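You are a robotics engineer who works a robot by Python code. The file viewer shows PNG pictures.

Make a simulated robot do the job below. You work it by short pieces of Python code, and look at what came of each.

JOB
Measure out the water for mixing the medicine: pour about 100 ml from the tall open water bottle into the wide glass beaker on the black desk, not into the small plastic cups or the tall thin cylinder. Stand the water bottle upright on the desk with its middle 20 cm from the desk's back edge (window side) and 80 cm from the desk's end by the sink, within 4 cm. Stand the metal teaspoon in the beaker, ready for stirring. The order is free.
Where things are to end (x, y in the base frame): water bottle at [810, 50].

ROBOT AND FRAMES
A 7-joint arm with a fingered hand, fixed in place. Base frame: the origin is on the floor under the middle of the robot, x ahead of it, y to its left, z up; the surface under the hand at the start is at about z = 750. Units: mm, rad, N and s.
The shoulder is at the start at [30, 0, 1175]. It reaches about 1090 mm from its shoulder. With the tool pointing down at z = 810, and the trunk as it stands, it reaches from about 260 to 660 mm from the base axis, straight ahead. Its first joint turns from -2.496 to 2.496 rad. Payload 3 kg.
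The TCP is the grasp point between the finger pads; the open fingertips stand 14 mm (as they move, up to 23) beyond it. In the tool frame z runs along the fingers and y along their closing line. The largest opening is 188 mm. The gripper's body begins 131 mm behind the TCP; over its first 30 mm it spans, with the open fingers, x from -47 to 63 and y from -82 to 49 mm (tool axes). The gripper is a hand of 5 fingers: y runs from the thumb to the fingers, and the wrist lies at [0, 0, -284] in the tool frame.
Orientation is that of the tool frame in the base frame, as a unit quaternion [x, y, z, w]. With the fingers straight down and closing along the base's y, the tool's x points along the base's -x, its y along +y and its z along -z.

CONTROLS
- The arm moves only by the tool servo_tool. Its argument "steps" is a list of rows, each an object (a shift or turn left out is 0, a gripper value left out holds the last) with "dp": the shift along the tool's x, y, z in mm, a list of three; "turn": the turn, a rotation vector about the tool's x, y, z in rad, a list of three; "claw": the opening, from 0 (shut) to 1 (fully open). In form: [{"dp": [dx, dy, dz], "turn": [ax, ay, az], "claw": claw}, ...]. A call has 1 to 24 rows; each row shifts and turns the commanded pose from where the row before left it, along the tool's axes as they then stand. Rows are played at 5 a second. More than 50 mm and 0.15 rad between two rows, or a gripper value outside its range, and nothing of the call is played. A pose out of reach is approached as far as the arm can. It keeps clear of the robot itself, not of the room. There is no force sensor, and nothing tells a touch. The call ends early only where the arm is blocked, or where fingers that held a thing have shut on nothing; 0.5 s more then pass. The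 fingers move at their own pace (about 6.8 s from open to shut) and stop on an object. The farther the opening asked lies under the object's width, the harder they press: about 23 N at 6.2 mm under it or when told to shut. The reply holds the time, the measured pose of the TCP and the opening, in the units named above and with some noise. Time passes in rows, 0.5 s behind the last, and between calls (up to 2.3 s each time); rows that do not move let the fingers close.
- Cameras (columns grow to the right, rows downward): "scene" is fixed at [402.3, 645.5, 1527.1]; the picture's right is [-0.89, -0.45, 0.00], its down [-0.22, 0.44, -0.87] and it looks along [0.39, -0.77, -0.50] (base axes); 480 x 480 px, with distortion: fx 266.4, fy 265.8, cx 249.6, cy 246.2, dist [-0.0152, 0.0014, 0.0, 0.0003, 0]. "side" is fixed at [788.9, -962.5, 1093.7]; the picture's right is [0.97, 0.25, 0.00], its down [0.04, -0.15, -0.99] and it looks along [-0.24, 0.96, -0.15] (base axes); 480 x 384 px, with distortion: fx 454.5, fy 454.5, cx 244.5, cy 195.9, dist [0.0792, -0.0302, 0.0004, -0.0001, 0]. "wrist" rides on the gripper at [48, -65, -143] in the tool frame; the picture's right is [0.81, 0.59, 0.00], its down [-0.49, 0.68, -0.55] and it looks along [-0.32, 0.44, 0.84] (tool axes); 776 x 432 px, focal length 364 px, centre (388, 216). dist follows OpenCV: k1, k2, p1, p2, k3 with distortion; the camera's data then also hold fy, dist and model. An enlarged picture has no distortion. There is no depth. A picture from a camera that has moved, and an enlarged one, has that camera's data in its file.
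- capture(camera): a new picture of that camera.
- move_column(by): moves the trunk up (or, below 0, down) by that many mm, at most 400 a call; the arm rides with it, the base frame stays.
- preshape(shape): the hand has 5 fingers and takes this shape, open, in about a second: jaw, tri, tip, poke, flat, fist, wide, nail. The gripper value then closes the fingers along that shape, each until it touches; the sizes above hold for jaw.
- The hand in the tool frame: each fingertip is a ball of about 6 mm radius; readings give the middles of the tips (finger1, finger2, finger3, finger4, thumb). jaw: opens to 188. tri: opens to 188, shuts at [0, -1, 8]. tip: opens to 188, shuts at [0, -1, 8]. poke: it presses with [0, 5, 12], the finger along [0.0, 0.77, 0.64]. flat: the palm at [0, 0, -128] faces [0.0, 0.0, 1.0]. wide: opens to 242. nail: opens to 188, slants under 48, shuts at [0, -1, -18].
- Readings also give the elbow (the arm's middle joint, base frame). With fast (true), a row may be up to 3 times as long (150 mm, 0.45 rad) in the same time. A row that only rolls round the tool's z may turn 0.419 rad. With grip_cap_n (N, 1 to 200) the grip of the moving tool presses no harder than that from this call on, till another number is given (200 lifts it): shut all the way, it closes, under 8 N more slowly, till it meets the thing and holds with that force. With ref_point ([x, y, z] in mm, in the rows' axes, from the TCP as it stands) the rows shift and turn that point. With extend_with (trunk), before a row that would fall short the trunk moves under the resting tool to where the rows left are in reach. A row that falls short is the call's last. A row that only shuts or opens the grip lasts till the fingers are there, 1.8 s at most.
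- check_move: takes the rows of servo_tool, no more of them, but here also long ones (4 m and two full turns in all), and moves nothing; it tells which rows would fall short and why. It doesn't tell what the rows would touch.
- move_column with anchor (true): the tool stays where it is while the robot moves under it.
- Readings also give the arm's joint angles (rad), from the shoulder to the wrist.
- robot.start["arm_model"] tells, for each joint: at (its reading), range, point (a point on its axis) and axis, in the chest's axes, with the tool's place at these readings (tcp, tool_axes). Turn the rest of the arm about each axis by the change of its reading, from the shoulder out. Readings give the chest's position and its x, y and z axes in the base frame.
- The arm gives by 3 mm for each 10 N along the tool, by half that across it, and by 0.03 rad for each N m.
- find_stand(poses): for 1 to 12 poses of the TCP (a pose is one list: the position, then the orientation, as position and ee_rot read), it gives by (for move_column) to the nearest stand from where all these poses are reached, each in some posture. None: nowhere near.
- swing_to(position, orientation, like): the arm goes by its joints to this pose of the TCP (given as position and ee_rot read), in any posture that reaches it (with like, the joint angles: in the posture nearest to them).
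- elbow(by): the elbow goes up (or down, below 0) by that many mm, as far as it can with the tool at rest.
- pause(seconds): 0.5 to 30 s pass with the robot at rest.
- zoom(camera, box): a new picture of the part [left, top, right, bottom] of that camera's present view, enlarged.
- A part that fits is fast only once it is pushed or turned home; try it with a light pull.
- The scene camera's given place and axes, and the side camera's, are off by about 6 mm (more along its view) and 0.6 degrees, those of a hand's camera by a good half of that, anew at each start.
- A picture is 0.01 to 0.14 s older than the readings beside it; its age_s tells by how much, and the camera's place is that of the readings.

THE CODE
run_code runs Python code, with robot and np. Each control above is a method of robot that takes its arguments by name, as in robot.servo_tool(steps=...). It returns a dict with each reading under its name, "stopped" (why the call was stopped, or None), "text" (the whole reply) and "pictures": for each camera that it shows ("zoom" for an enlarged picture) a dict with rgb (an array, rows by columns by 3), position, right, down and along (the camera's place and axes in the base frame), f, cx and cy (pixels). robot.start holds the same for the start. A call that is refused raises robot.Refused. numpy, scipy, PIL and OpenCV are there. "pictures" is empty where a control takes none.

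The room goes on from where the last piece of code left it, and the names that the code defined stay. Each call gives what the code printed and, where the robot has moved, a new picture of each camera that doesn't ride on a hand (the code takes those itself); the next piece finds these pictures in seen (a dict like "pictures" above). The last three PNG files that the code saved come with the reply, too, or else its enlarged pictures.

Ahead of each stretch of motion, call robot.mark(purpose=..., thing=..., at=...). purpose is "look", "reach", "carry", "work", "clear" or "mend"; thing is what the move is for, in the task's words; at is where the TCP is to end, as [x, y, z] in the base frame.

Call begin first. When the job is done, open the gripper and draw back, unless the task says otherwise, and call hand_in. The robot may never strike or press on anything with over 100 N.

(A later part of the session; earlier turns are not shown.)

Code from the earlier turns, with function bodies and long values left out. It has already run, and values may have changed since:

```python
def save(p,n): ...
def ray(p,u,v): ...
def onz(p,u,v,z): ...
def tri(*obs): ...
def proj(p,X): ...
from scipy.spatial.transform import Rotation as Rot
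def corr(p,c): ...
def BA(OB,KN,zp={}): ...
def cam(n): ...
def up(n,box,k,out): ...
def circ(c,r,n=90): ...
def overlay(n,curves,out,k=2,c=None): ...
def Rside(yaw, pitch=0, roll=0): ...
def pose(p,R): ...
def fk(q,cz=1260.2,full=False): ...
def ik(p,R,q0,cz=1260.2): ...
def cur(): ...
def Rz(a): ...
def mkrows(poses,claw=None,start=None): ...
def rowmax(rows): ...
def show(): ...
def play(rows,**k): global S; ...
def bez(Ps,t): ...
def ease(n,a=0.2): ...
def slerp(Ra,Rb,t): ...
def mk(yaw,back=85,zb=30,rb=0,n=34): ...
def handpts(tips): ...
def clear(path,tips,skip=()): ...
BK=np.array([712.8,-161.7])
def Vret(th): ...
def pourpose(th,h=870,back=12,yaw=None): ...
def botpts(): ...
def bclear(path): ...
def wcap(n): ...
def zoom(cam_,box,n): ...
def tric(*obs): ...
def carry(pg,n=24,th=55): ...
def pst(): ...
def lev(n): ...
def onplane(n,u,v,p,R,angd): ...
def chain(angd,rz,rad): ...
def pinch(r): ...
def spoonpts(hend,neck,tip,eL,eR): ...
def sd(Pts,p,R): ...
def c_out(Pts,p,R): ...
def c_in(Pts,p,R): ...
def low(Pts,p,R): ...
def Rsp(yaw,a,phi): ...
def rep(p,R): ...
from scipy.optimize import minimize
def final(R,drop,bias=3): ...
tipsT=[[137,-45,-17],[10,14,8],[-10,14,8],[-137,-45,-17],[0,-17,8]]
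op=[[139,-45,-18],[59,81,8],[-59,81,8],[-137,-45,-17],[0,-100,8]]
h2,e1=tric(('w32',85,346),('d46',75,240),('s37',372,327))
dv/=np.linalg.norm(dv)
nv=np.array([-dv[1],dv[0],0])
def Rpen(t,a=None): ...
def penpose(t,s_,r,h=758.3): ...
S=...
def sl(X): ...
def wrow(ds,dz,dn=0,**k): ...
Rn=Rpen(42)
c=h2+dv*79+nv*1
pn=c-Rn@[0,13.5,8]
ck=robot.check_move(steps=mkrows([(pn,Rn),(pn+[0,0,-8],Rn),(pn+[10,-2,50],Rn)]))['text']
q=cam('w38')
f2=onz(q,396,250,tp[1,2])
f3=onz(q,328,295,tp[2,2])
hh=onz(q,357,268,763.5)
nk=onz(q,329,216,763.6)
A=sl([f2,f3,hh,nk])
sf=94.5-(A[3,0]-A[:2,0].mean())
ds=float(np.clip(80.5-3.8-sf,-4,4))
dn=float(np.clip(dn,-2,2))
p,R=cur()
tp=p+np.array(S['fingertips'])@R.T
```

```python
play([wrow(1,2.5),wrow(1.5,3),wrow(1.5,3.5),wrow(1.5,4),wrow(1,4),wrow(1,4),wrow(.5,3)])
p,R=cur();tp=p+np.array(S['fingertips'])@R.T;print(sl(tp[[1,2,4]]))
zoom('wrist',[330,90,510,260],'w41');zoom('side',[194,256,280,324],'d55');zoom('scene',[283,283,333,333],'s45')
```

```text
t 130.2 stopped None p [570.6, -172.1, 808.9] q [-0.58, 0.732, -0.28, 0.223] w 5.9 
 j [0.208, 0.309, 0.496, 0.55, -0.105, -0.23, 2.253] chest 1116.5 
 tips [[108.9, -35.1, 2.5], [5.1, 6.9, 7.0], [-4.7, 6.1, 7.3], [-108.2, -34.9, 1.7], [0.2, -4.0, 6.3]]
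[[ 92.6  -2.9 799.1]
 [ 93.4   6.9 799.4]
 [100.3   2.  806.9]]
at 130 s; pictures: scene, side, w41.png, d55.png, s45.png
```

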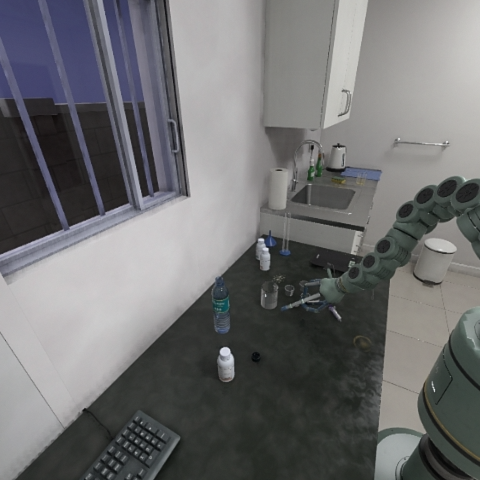

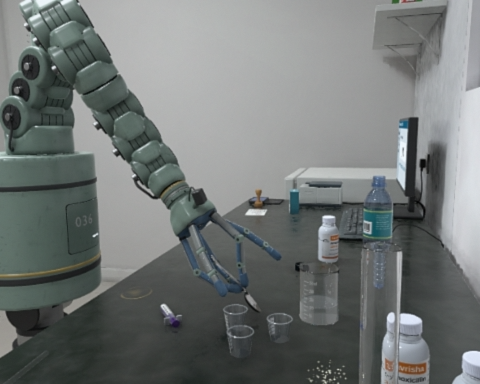

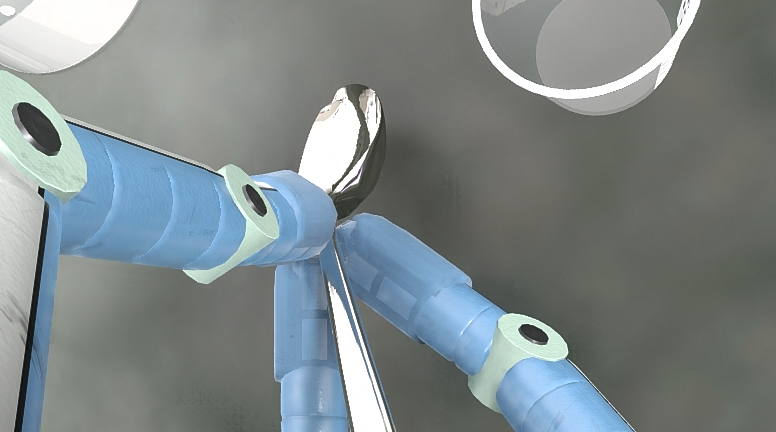

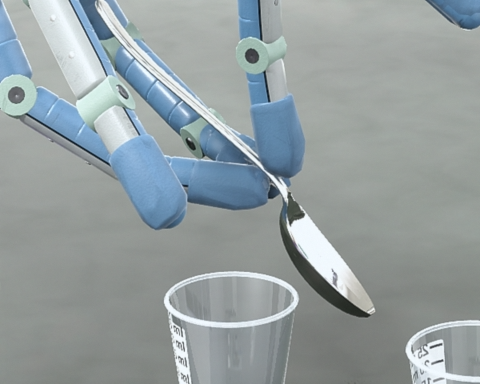

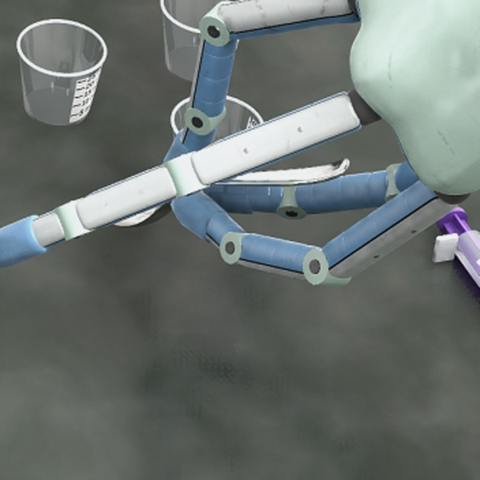

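```python
p,R=cur()
tt,e=tric(('w41',354,86),('d55',372,314));print(tt,R.T@(tt-p),e)
te,e=tric(('s45',346,161),('d55',101,0));print(R.T@(te-p),e)
tn,e=tric(('w41',333,215),('d55',291,200));print(R.T@(tn-p),e)
T_,E_,N_=[R.T@(a-p) for a in (tt,te,tn)]
SP=spoonpts(E_,N_,T_,(T_+N_)/2+[14,0,0],(T_+N_)/2-[14,0,0])
def pinchT(r): return np.concatenate([chain(a,[(42,-131),(52+.45*r,-64),(r+26,-17.5),(r,7.5)],[9,10,9.5,6.5]) for a in (-90,54,126)])
for pit in (66,72,76):
    Rf=Rside(-13,pit)@Rz(90)
    for z in (840,844,848,852):
        f=lambda v:-min(c_in(SP,np.r_[v,z],Rf),c_in(pinchT(10),np.r_[v,z],Rf))
        s=minimize(f,BK,method='Nelder-Mead',options={'initial_simplex':BK+np.array([[0,0],[4,0],[0,4]]),'xatol':.1,'fatol':.02});pf=np.r_[s.x,z]
        print(pit,pf,round(-s.fun,1),round(c_in(SP,pf,Rf),1),round(low(SP,pf,Rf),1))
    p1=pf-Rf[:,2]*25+[0,0,52]
    path=[(bez([p,p+[10,0,80],p1+[-70,0,25],p1],t),slerp(R,Rf,t)) for t in ease(22,.25)]
    print(robot.check_move(steps=mkrows(path+[(pf-[0,0,8],Rf)]))['text'][:260], min(c_out(SP,*a) for a in path))
```

```text
[ 612.57  -198.378  766.564] [16.086 -6.575 62.788] [1.8, 1.8]
[  2.417  14.166 -73.896] [0.0, 0.0]
[ 5.828 -1.222 18.227] [1.1, 1.1]
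66 [ 720.014 -163.275  840.   ] -11.8 -11.8 784.7
66 [ 714.3 -160.7  844. ] -7.9 -6.0 788.7
66 [ 712.487 -160.419  848.   ] -4.9 -4.5 792.7
66 [ 712.28  -157.383  852.   ] -2.2 -2.2 796.7
would fall short: row 19, 20, 21, 22, 23 (row 19: joint 7 at its end (1 is at the shoulder); short by 6.0 mm and 0.017 rad; another posture of the arm reaches the last pose; with extend_with the robot looks for a place from which the rows are in reach)
fingert 26.99971929559979
72 [ 720.233 -163.253  840.   ] -7.3 -7.3 781.7
72 [ 717.688 -161.962  844.   ] -4.7 -4.7 785.7
72 [ 715.885 -159.992  848.   ] -2.1 -2.1 789.7
72 [ 713.873 -158.304  852.   ] 0.5 0.5 793.7
would fall short: row 17, 18, 19, 20, 21, 22, 23 (row 17: joint 7 at its end (1 is at the shoulder); short by 7.0 mm and 0.017 rad; another posture of the arm reaches the last pose; with extend_with the robot looks for a place from which the rows are in reach) 24.93102036915218
76 [ 720.791 -163.495  840.   ] -5.0 -5.0 780.0
76 [ 718.838 -161.881  844.   ] -2.6 -2.6 784.0
76 [ 716.859 -160.236  848.   ] -0.1 -0.1 788.0
76 [ 715.268 -158.497  852.   ] 2.2 2.2 792.0
would fall short: row 16, 17, 18, 19, 20, 21, 22, 23 (row 16: joint 7 at its end (1 is at the shoulder); short by 7.0 mm and 0.017 rad; another posture of the arm reaches the last pose; with extend_with the robot looks for a place from which the rows are in re 23.758025020661307
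at 130 s; pictures: scene, side
```

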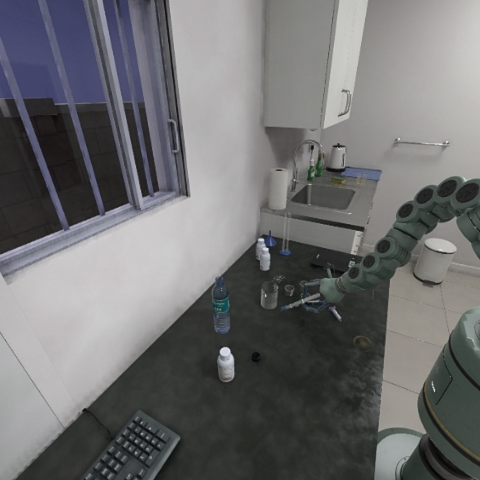

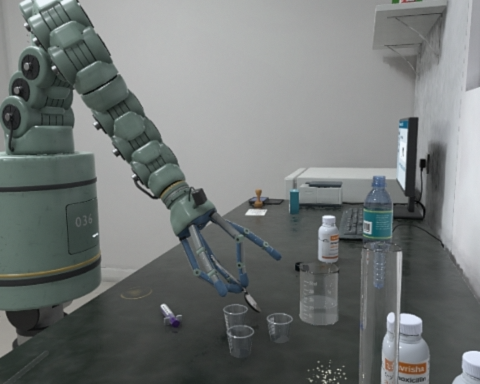

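```python
for n,u,v in [('d55',372,314),('w41',345,87),('d55',291,200),('d55',101,0),('s45',346,161)]:print(onplane(n,u,v,p,R,90))
T_=onplane('d55',372,314,p,R,90)[0]+[2,0,0];N_=onplane('d55',291,200,p,R,90)[0]
SP=spoonpts(E_,N_,T_,(T_+N_)/2+[14,0,0],(T_+N_)/2-[14,0,0])
def plan(pit,roll,marg=3.5):
    Rf=Rside(-13,pit)@Rz(roll)
    for z in np.arange(840,866,1.):
        f=lambda v:-min(c_in(SP,np.r_[v,z],Rf),c_in(pinchT(10),np.r_[v,z],Rf))
        s=minimize(f,BK,method='Nelder-Mead',options={'initial_simplex':BK+np.array([[0,0],[4,0],[0,4]]),'xatol':.2,'fatol':.05});pf=np.r_[s.x,z]
        if -s.fun>marg:break
    p1=pf-Rf[:,2]*35+[0,0,38]
    path=[(bez([p,p+[10,0,80],p1+[-70,0,25],p1],t),Rside(-13.2,48+(pit-48)*t)@Rz(90+(roll-90)*t)) for t in ease(22,.25)]
    return pf,Rf,path
for pit in (72,76,79):
  for roll in (45,-18):
    pf,Rf,path=plan(pit,roll);print(pit,roll,pf,round(c_in(SP,pf,Rf),1),round(low(SP,pf,Rf),1))
    print('  ',robot.check_move(steps=mkrows(path+[(pf-[0,0,5],Rf)]))['text'].split('\n')[0][:150], round(min(c_out(SP,*a) for a in path)),clear(path,S['fingertips'])['beaker'])
```

```text
(array([ 0. ,  2.2, 63.5]), np.float64(2.2))
(array([  0. ,  21.8, 154.7]), np.float64(21.8))
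(array([ 0. ,  1.4, 18.3]), np.float64(1.4))
(array([  0. ,  15.9, -74.3]), np.float64(15.9))
(array([  0. ,  13.4, -76.1]), np.float64(13.4))
72 45 [ 717.356 -154.98   855.   ] 3.8 793.7
   every row is in reach 21 72
72 -18 [ 710.911 -161.244  851.   ] 3.6 790.4
   every row is in reach 17 70
76 45 [ 719.289 -157.724  852.   ] 4.1 789.7
   every row is in reach 17 70
76 -18 [ 713.641 -161.834  850.   ] 4.0 788.2
   every row is in reach 16 69
79 45 [ 719.054 -162.065  850.   ] 4.3 787.1
   every row is in reach 15 69
79 -18 [ 715.932 -162.473  849.   ] 4.0 786.5
   every row is in reach 14 69
at 130 s; pictures: scene, side
```

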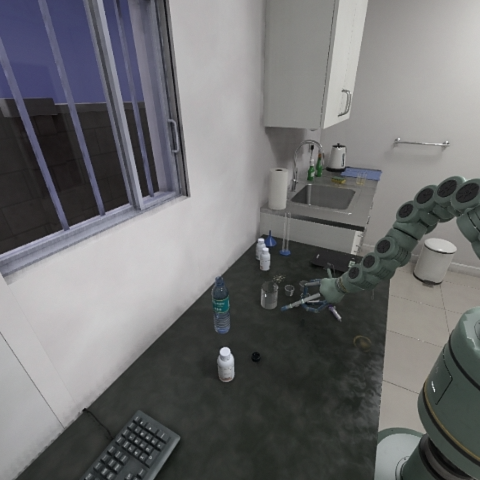

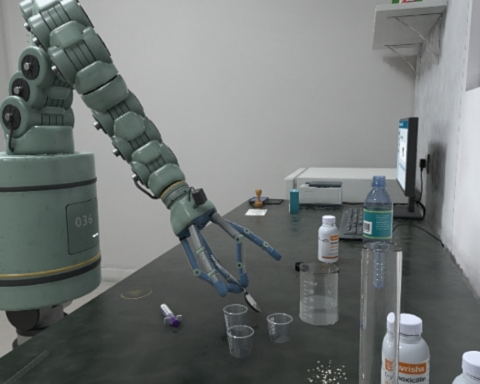

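```python
pf,Rf,path=plan(78,45)
ck=robot.check_move(steps=mkrows(path+[(pf-[0,0,5],Rf)]))['text'];cl=clear(path+[(pf,Rf)],tipsT,['beaker']);print(pf,ck,cl,rowmax(mkrows(path)))
if ck.startswith('every') and min(cl.values())>20:
    robot.mark(purpose='carry',thing='metal teaspoon',at=pf.round().tolist())
    play(mkrows(path));print(path[-1][0])
zoom('wrist',[300,70,540,300],'w42');zoom('side',[265,205,375,330],'d56');zoom('scene',[238,250,302,314],'s46')
```

```text
[ 719.511 -161.059  850.   ] every row is in reach
fingertips at the last pose, as now bent (base frame): [[806.0, -236.0, 865.0], [718.0, -170.0, 838.0], [715.0, -162.0, 837.0], [694.0, -51.0, 832.0], [725.0, -160.0, 840.0]] {'desk': 45, 'bottle': 117, 'cupA': 96, 'cupB': 73, 'cupC': 44, 'med': 199, 'cap': 146, 'med2': 136, 'cyl': 302, 'syr': 71, 'syr2': 67} (np.float64(12.459234361879929), np.float64(0.05230725493362291))
t 135.1 stopped None p [712.8, -160.1, 921.9] q [0.869, -0.483, 0.098, -0.028] w 3.4 
 j [0.543, 0.494, -0.211, -0.026, 0.012, 0.517, 2.468] chest 1116.5 
 tips [[118.4, -39.0, -2.8], [5.3, 7.3, 7.9], [-4.3, 5.0, 7.2], [-118.6, -38.2, -3.1], [0.2, -4.0, 6.3]]
[ 712.421 -159.422  922.235]
at 135 s; pictures: scene, side, w42.png, d56.png, s46.png
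```

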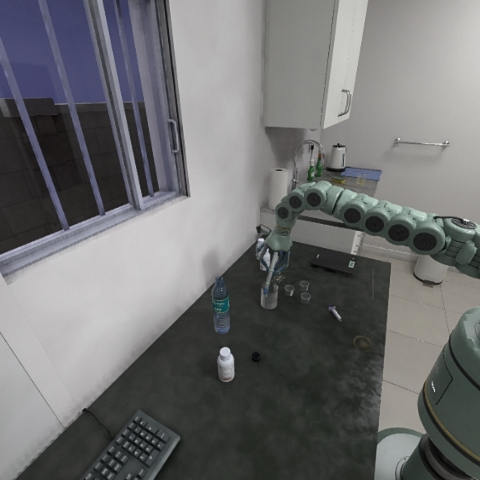

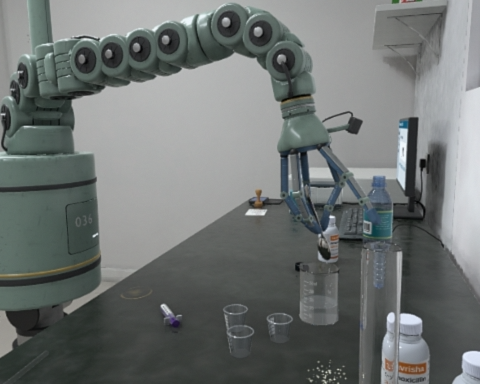

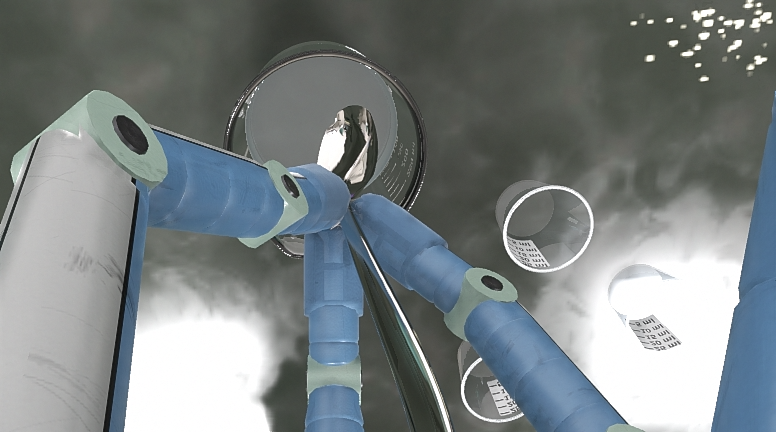

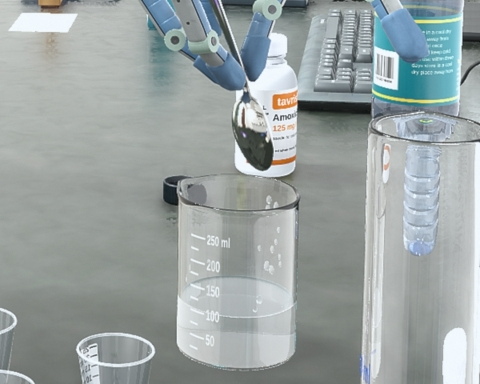

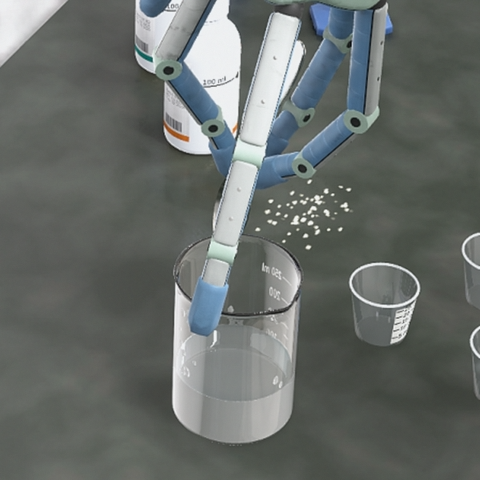

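```python
p,R=cur();tt,e=tric(('w42',352,108),('d56',265,169));print(tt,e,R.T@(tt-p))
pt=pf+[-1,0,0]
if np.linalg.norm((tt+pt-p)[:2]-BK)<24:
    play(mkrows([(p+(pt-p)*t,slerp(R,Rf,t)) for t in ease(11,.35)]))
zoom('side',[268,230,372,330],'d57');zoom('scene',[243,260,297,314],'s47');zoom('wrist',[280,70,540,320],'w43')
```

```text
[ 731.761 -171.776  863.356] [2.8, 2.8] [11.218 -1.227 61.611]
at 135 s; pictures: d57.png, s47.png, w43.png
```

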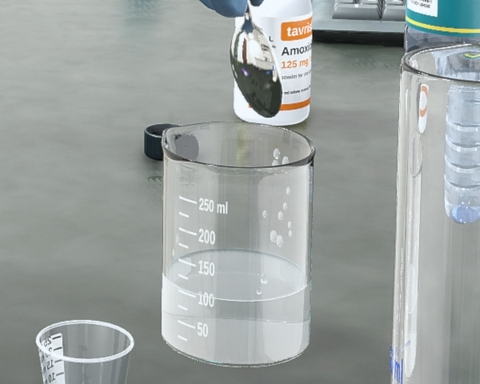

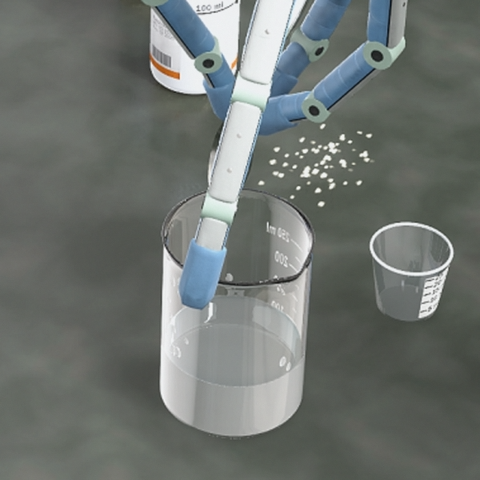

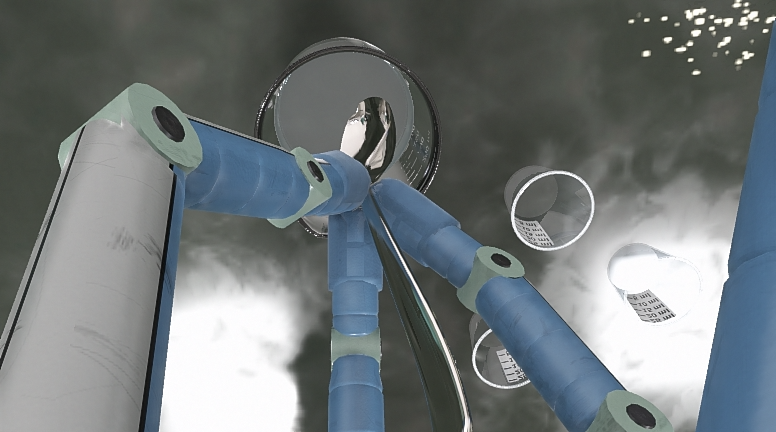

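```python
def wz(n,u,v,z):
    o,d=ray(cam(n),u,v);o=R.T@(o-p);d=R.T@d;return o+d*(z-o[2])/d[2]
print('f3',wz('w42',331,246,7.2),'f2',wz('w42',372,219,7.9))
Tw=wz('w42',352,108,61);print('tip',Tw,p+R@Tw,'edges',wz('w42',319,150,40),wz('w42',377,155,40),'rim',onz(cam('w42'),326,153,844.5))
T_=(Tw+R.T@(tt-p))/2
SP=spoonpts([0,14,-74],[3,1,18],T_,wz('w42',319,150,40),wz('w42',377,155,40))
best=[]
for lat in (0,4,8):
    Rf=Rot.from_rotvec(np.radians(lat)*np.array([.974,-.225,0])).as_matrix()@Rside(-13,79)@Rz(45)
    for z in (850,853):
        f=lambda v:-min(c_in(SP,np.r_[v,z],Rf),c_in(pinchT(10),np.r_[v,z],Rf))
        s=minimize(f,BK,method='Nelder-Mead',options={'initial_simplex':BK+np.array([[0,0],[4,0],[0,4]]),'xatol':.2,'fatol':.05});pf=np.r_[s.x,z]
        print(lat,pf,round(-s.fun,1),round(c_in(SP,pf,Rf),1),round(low(SP,pf,Rf),1),(pf+Rf@T_)[:2]-BK,robot.check_move(steps=mkrows([(pf,Rf)]))['text'][:22]);best.append((pf,Rf))
```

```text
f3 [-3.043  6.065  7.2  ] f2 [9.555 6.139 7.9  ]
tip [12.761 -3.951 61.   ] [ 734.707 -171.605  864.566] edges [ 1.72  -5.832 40.   ] [14.198  5.206 40.   ] rim [ 717.56  -162.902  844.5  ]
0 [ 718.322 -159.016  850.   ] 3.5 3.6 791.2 [25.285 -8.7  ] every row is in reach

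0 [ 717.276 -157.137  853.   ] 5.5 5.5 794.2 [24.238 -6.821] every row is in reach

4 [ 718.929 -159.696  850.   ] 3.6 3.6 791.0 [26.808 -5.41 ] every row is in reach

4 [ 717.098 -159.589  853.   ] 5.5 5.5 794.0 [24.977 -5.302] every row is in reach

8 [ 718.311 -160.582  850.   ] 3.1 3.1 790.9 [27.11  -2.313] every row is in reach

8 [ 716.51  -161.353  853.   ] 5.0 5.0 793.9 [25.31  -3.083] every row is in reach
at 135 s; pictures: scene, side
```

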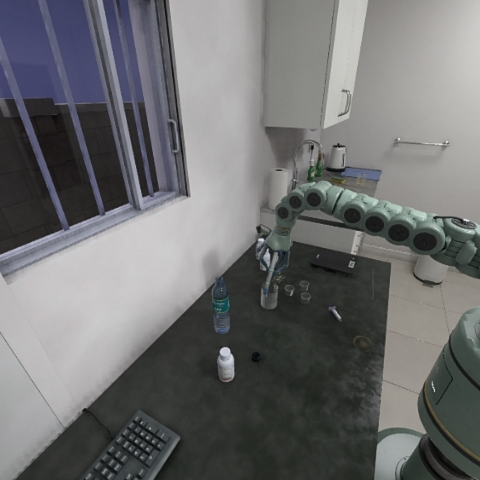

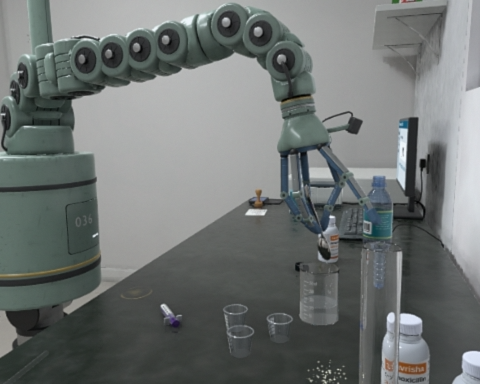

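```python
pf,Rf=best[0];pt=pf+[0,-.5,0]
play(mkrows([(p+(pt-p)*np.array([t*t,t,t]),slerp(R,Rf,t)) for t in ease(11,.35)]))
zoom('side',[268,230,372,330],'d58');zoom('scene',[243,260,297,314],'s48');zoom('wrist',[260,70,540,340],'w44')
```

```text
t 137.7 stopped None p [720.0, -159.5, 850.1] q [0.869, -0.484, 0.097, -0.027] w 3.1 
 j [0.517, 0.541, -0.199, -0.033, -0.044, 0.485, 2.466] chest 1114.5 
 tips [[117.6, -38.1, -2.0], [5.3, 7.3, 7.9], [-4.3, 5.0, 7.2], [-116.7, -38.8, -2.6], [0.2, -4.0, 6.3]]
at 138 s; pictures: scene, side, d58.png, s48.png, w44.png
```

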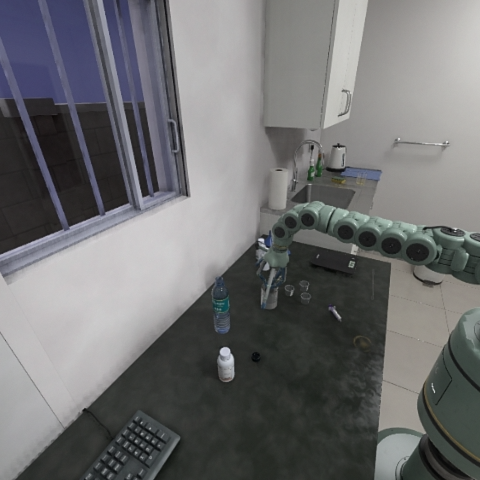

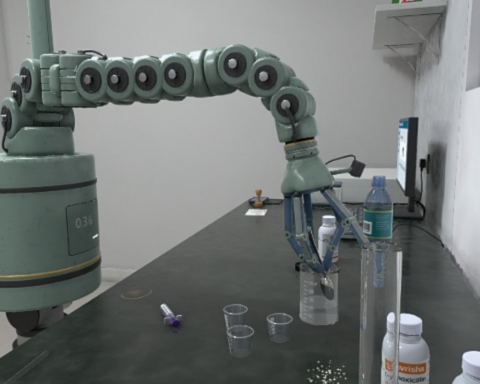

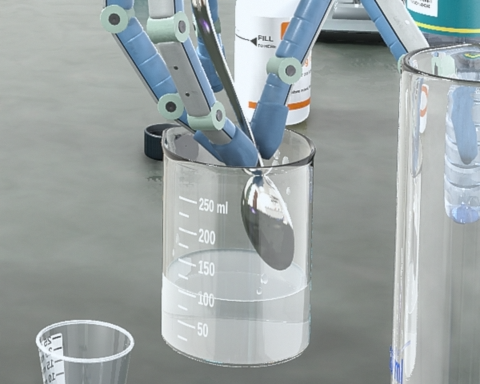

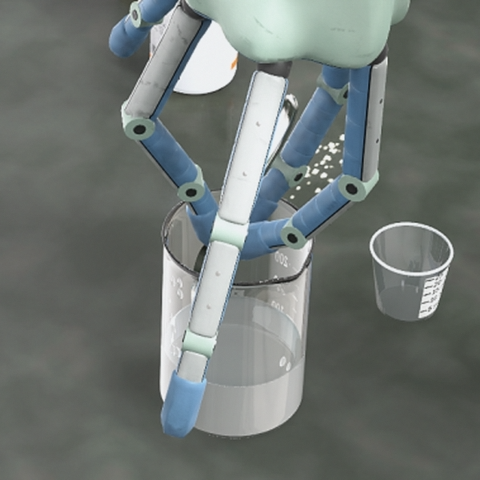

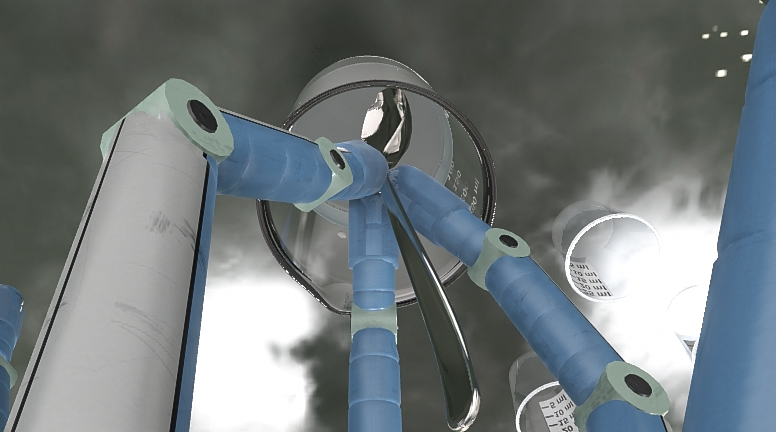

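```python
robot.mark(purpose='clear',thing='metal teaspoon',at=[660,-150,975])
play([{'claw':0.055},{}])
zoom('side',[268,230,372,330],'d59');zoom('scene',[243,260,297,314],'s49');zoom('wrist',[260,70,540,340],'w45')
```

```text
t 139.2 stopped None p [720.0, -159.5, 850.3] q [0.869, -0.484, 0.097, -0.027] w 10.5 
 j [0.518, 0.541, -0.201, -0.033, -0.044, 0.485, 2.468] chest 1114.5 
 tips [[138.0, -44.6, -17.8], [6.8, 9.2, 7.3], [-5.7, 8.5, 7.3], [-138.3, -45.1, -18.2], [0.2, -10.3, 6.2]]
at 139 s; pictures: scene, side, d59.png, s49.png, w45.png
```

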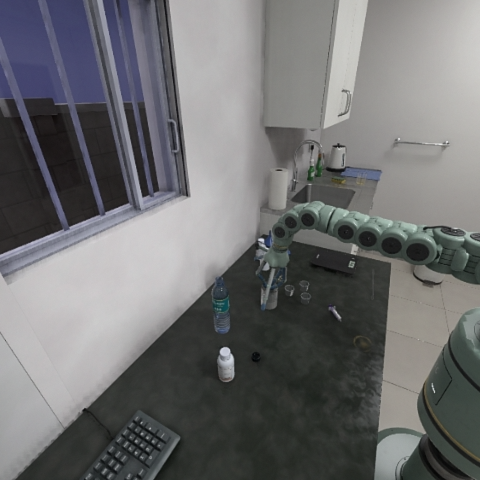

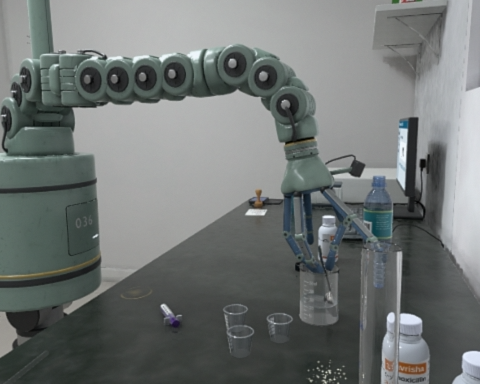

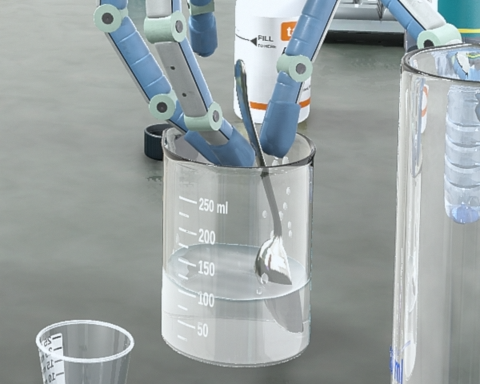

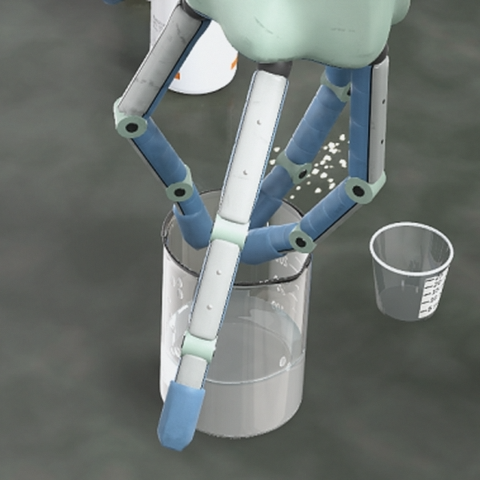

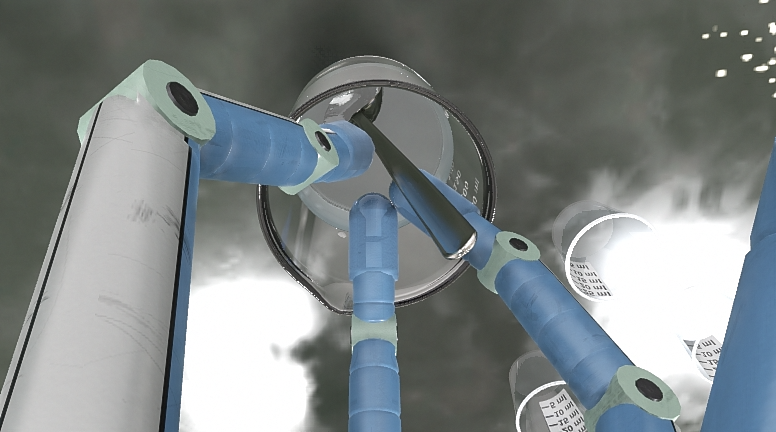

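```python
p,R=cur()
off=[(0,5),(-1,11),(-4,17),(-8,22),(-13,26),(-18,30),(-23,35),(-27,42),(-30,52),(-33,64),(-36,76)]
path=[(p+dv*a+[0,0,b],R) for a,b in off];cw=[.055,.08,.11,.14,.17,.2,.23,.26,.29,.32,.35]
print([round(c_in(pinchT((c*188+12)/1.9),*a),1) for a,c in zip(path,cw)])
play(mkrows(path,cw),grip_cap_n=200)
zoom('side',[262,215,372,330],'d60');zoom('scene',[243,255,302,314],'s50');zoom('wrist',[260,0,560,300],'w46')
```

```text
[np.float64(5.3), np.float64(8.5), np.float64(13.0), np.float64(13.7), np.float64(13.8), np.float64(16.8), np.float64(22.5), np.float64(31.0), np.float64(42.0), np.float64(54.8), np.float64(67.7)]
t 142.0 stopped None p [683.0, -151.9, 927.8] q [0.869, -0.485, 0.092, -0.027] w 66.4 
 j [0.62, 0.417, -0.265, 0.079, 0.138, 0.449, 2.473] chest 1113.0 
 tips [[138.0, -44.6, -17.8], [23.2, 30.3, 7.9], [-22.4, 31.6, 8.6], [-138.3, -45.1, -18.2], [0.0, -39.2, 7.1]]
at 142 s; pictures: scene, side, d60.png, s50.png, w46.png
```

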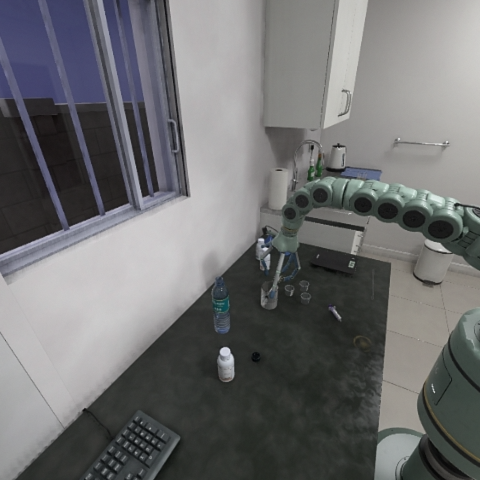

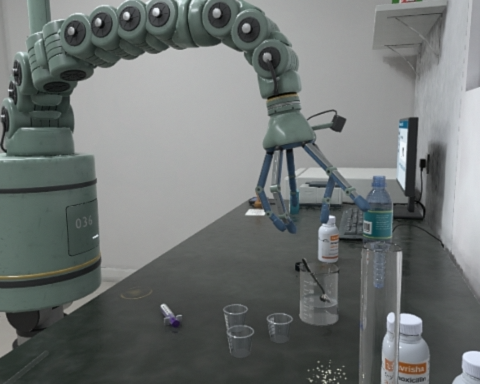

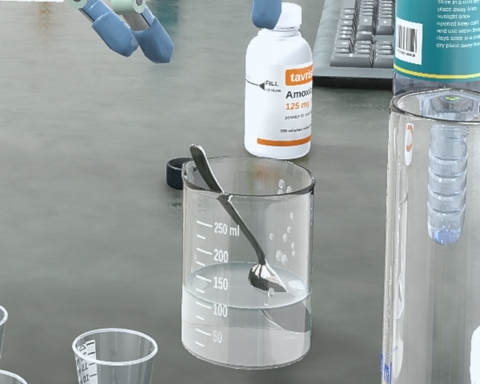

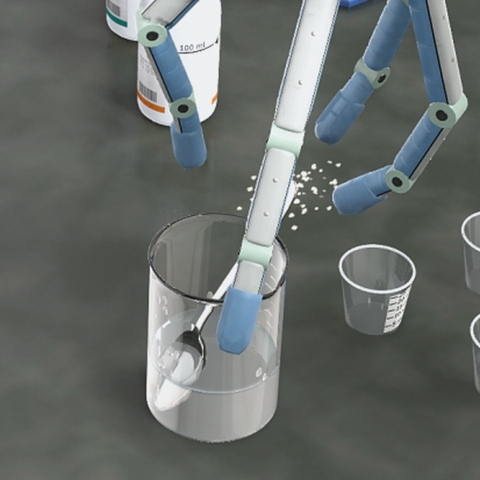

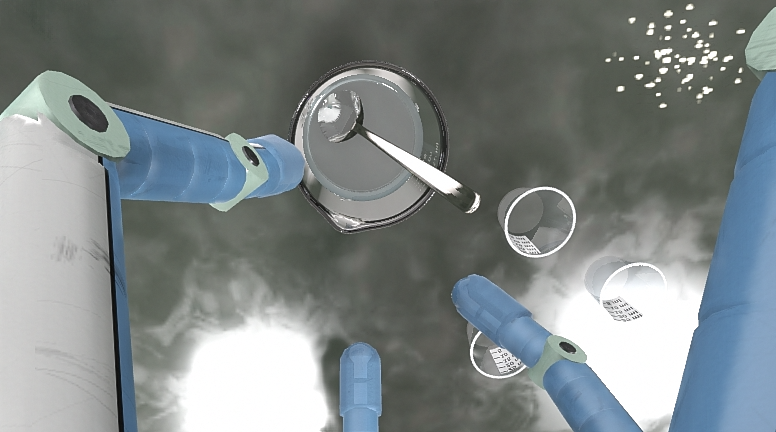

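```python
p,R=cur();pe=np.array([590,-150,1020.])
path=[(p+(pe-p)*t,R) for t in ease(10,.25)]
ck=robot.check_move(steps=mkrows(path))['text'];print(ck[:30],clear(path,op))
if ck.startswith('every'):
    robot.mark(purpose='clear',thing='metal teaspoon',at=pe.tolist())
    play(mkrows(path,0.7))
lev('d61');zoom('scene',[195,225,375,405],'s51');up('s51',(0,0,480,480),2,'s51.png');zoom('side',[270,160,430,330],'d62')
```

```text
every row is in reach
fingerti {'desk': 153, 'bottle': 126, 'beaker': 104, 'cupA': 133, 'cupB': 147, 'cupC': 140, 'med': 209, 'cap': 195, 'med2': 183, 'cyl': 324, 'syr': 192, 'syr2': 199}
t 144.5 stopped None p [590.9, -149.3, 1018.9] q [0.869, -0.485, 0.093, -0.027] w 127.0 
 j [0.571, 0.232, -0.236, 0.262, 0.387, 0.386, 2.243] chest 1113.0 
 tips [[138.0, -44.6, -17.8], [41.1, 57.8, 7.3], [-41.8, 58.3, 7.1], [-138.3, -45.1, -18.2], [0.0, -71.8, 7.8]]
d61 None
at 144 s; pictures: scene, side, d61.png, s51.png, d62.png
```

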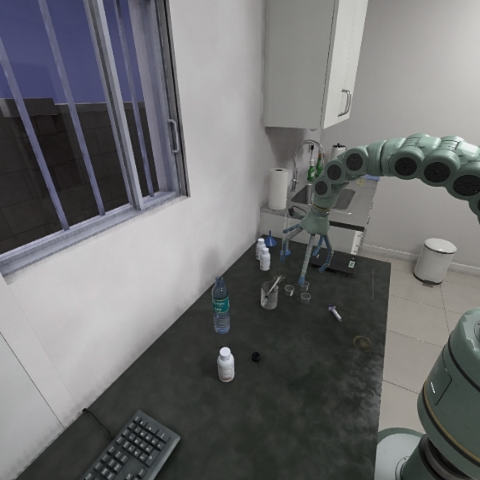

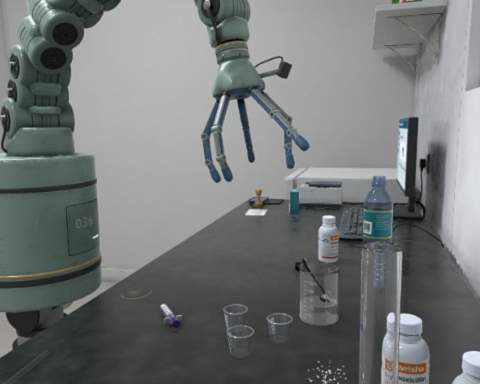

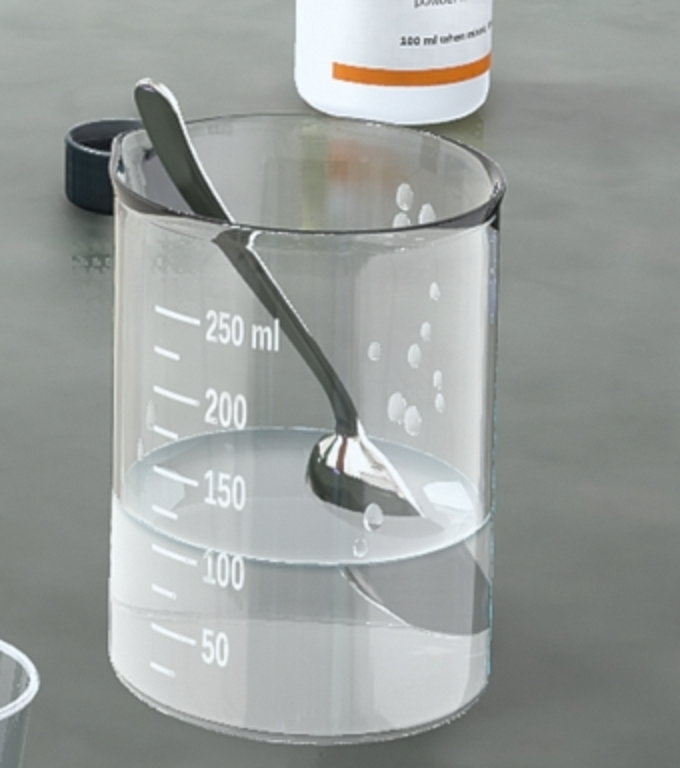

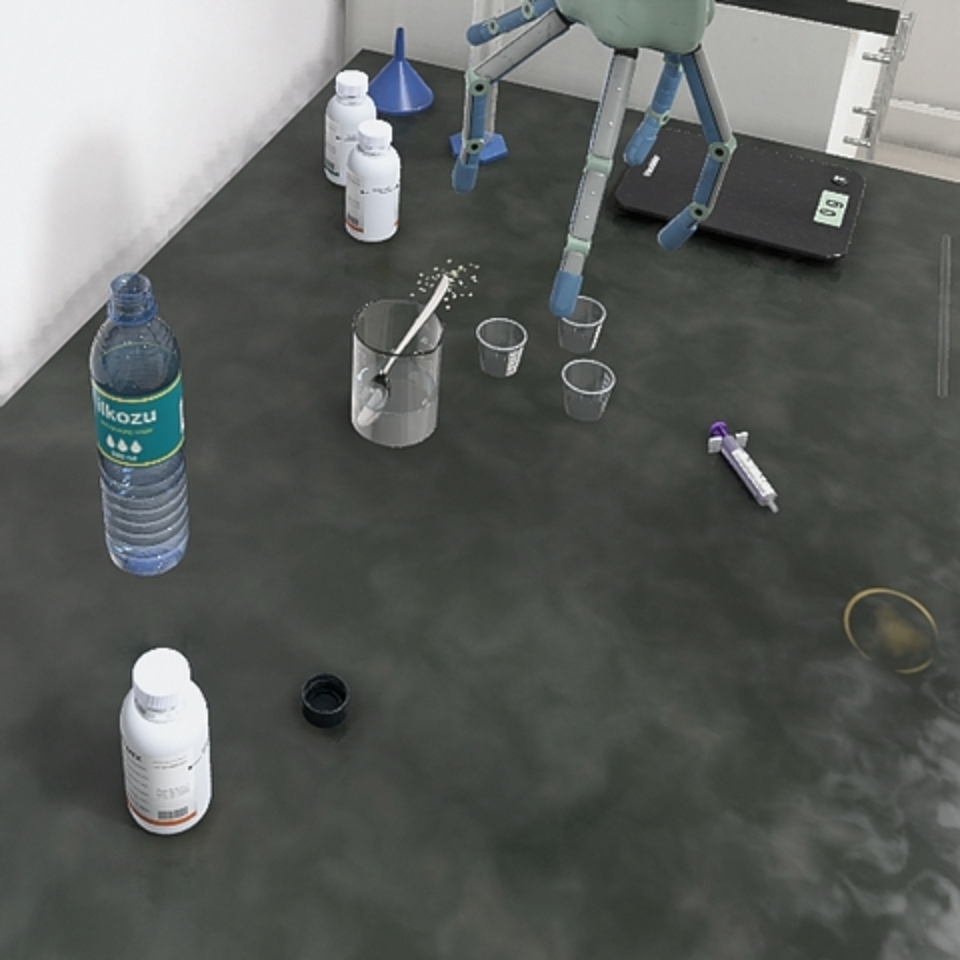

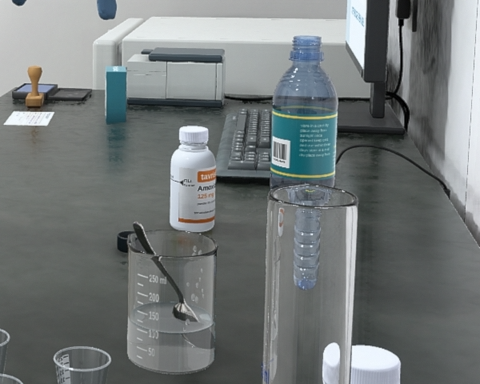

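Request:
hand_in()

```text
Handed in.
```

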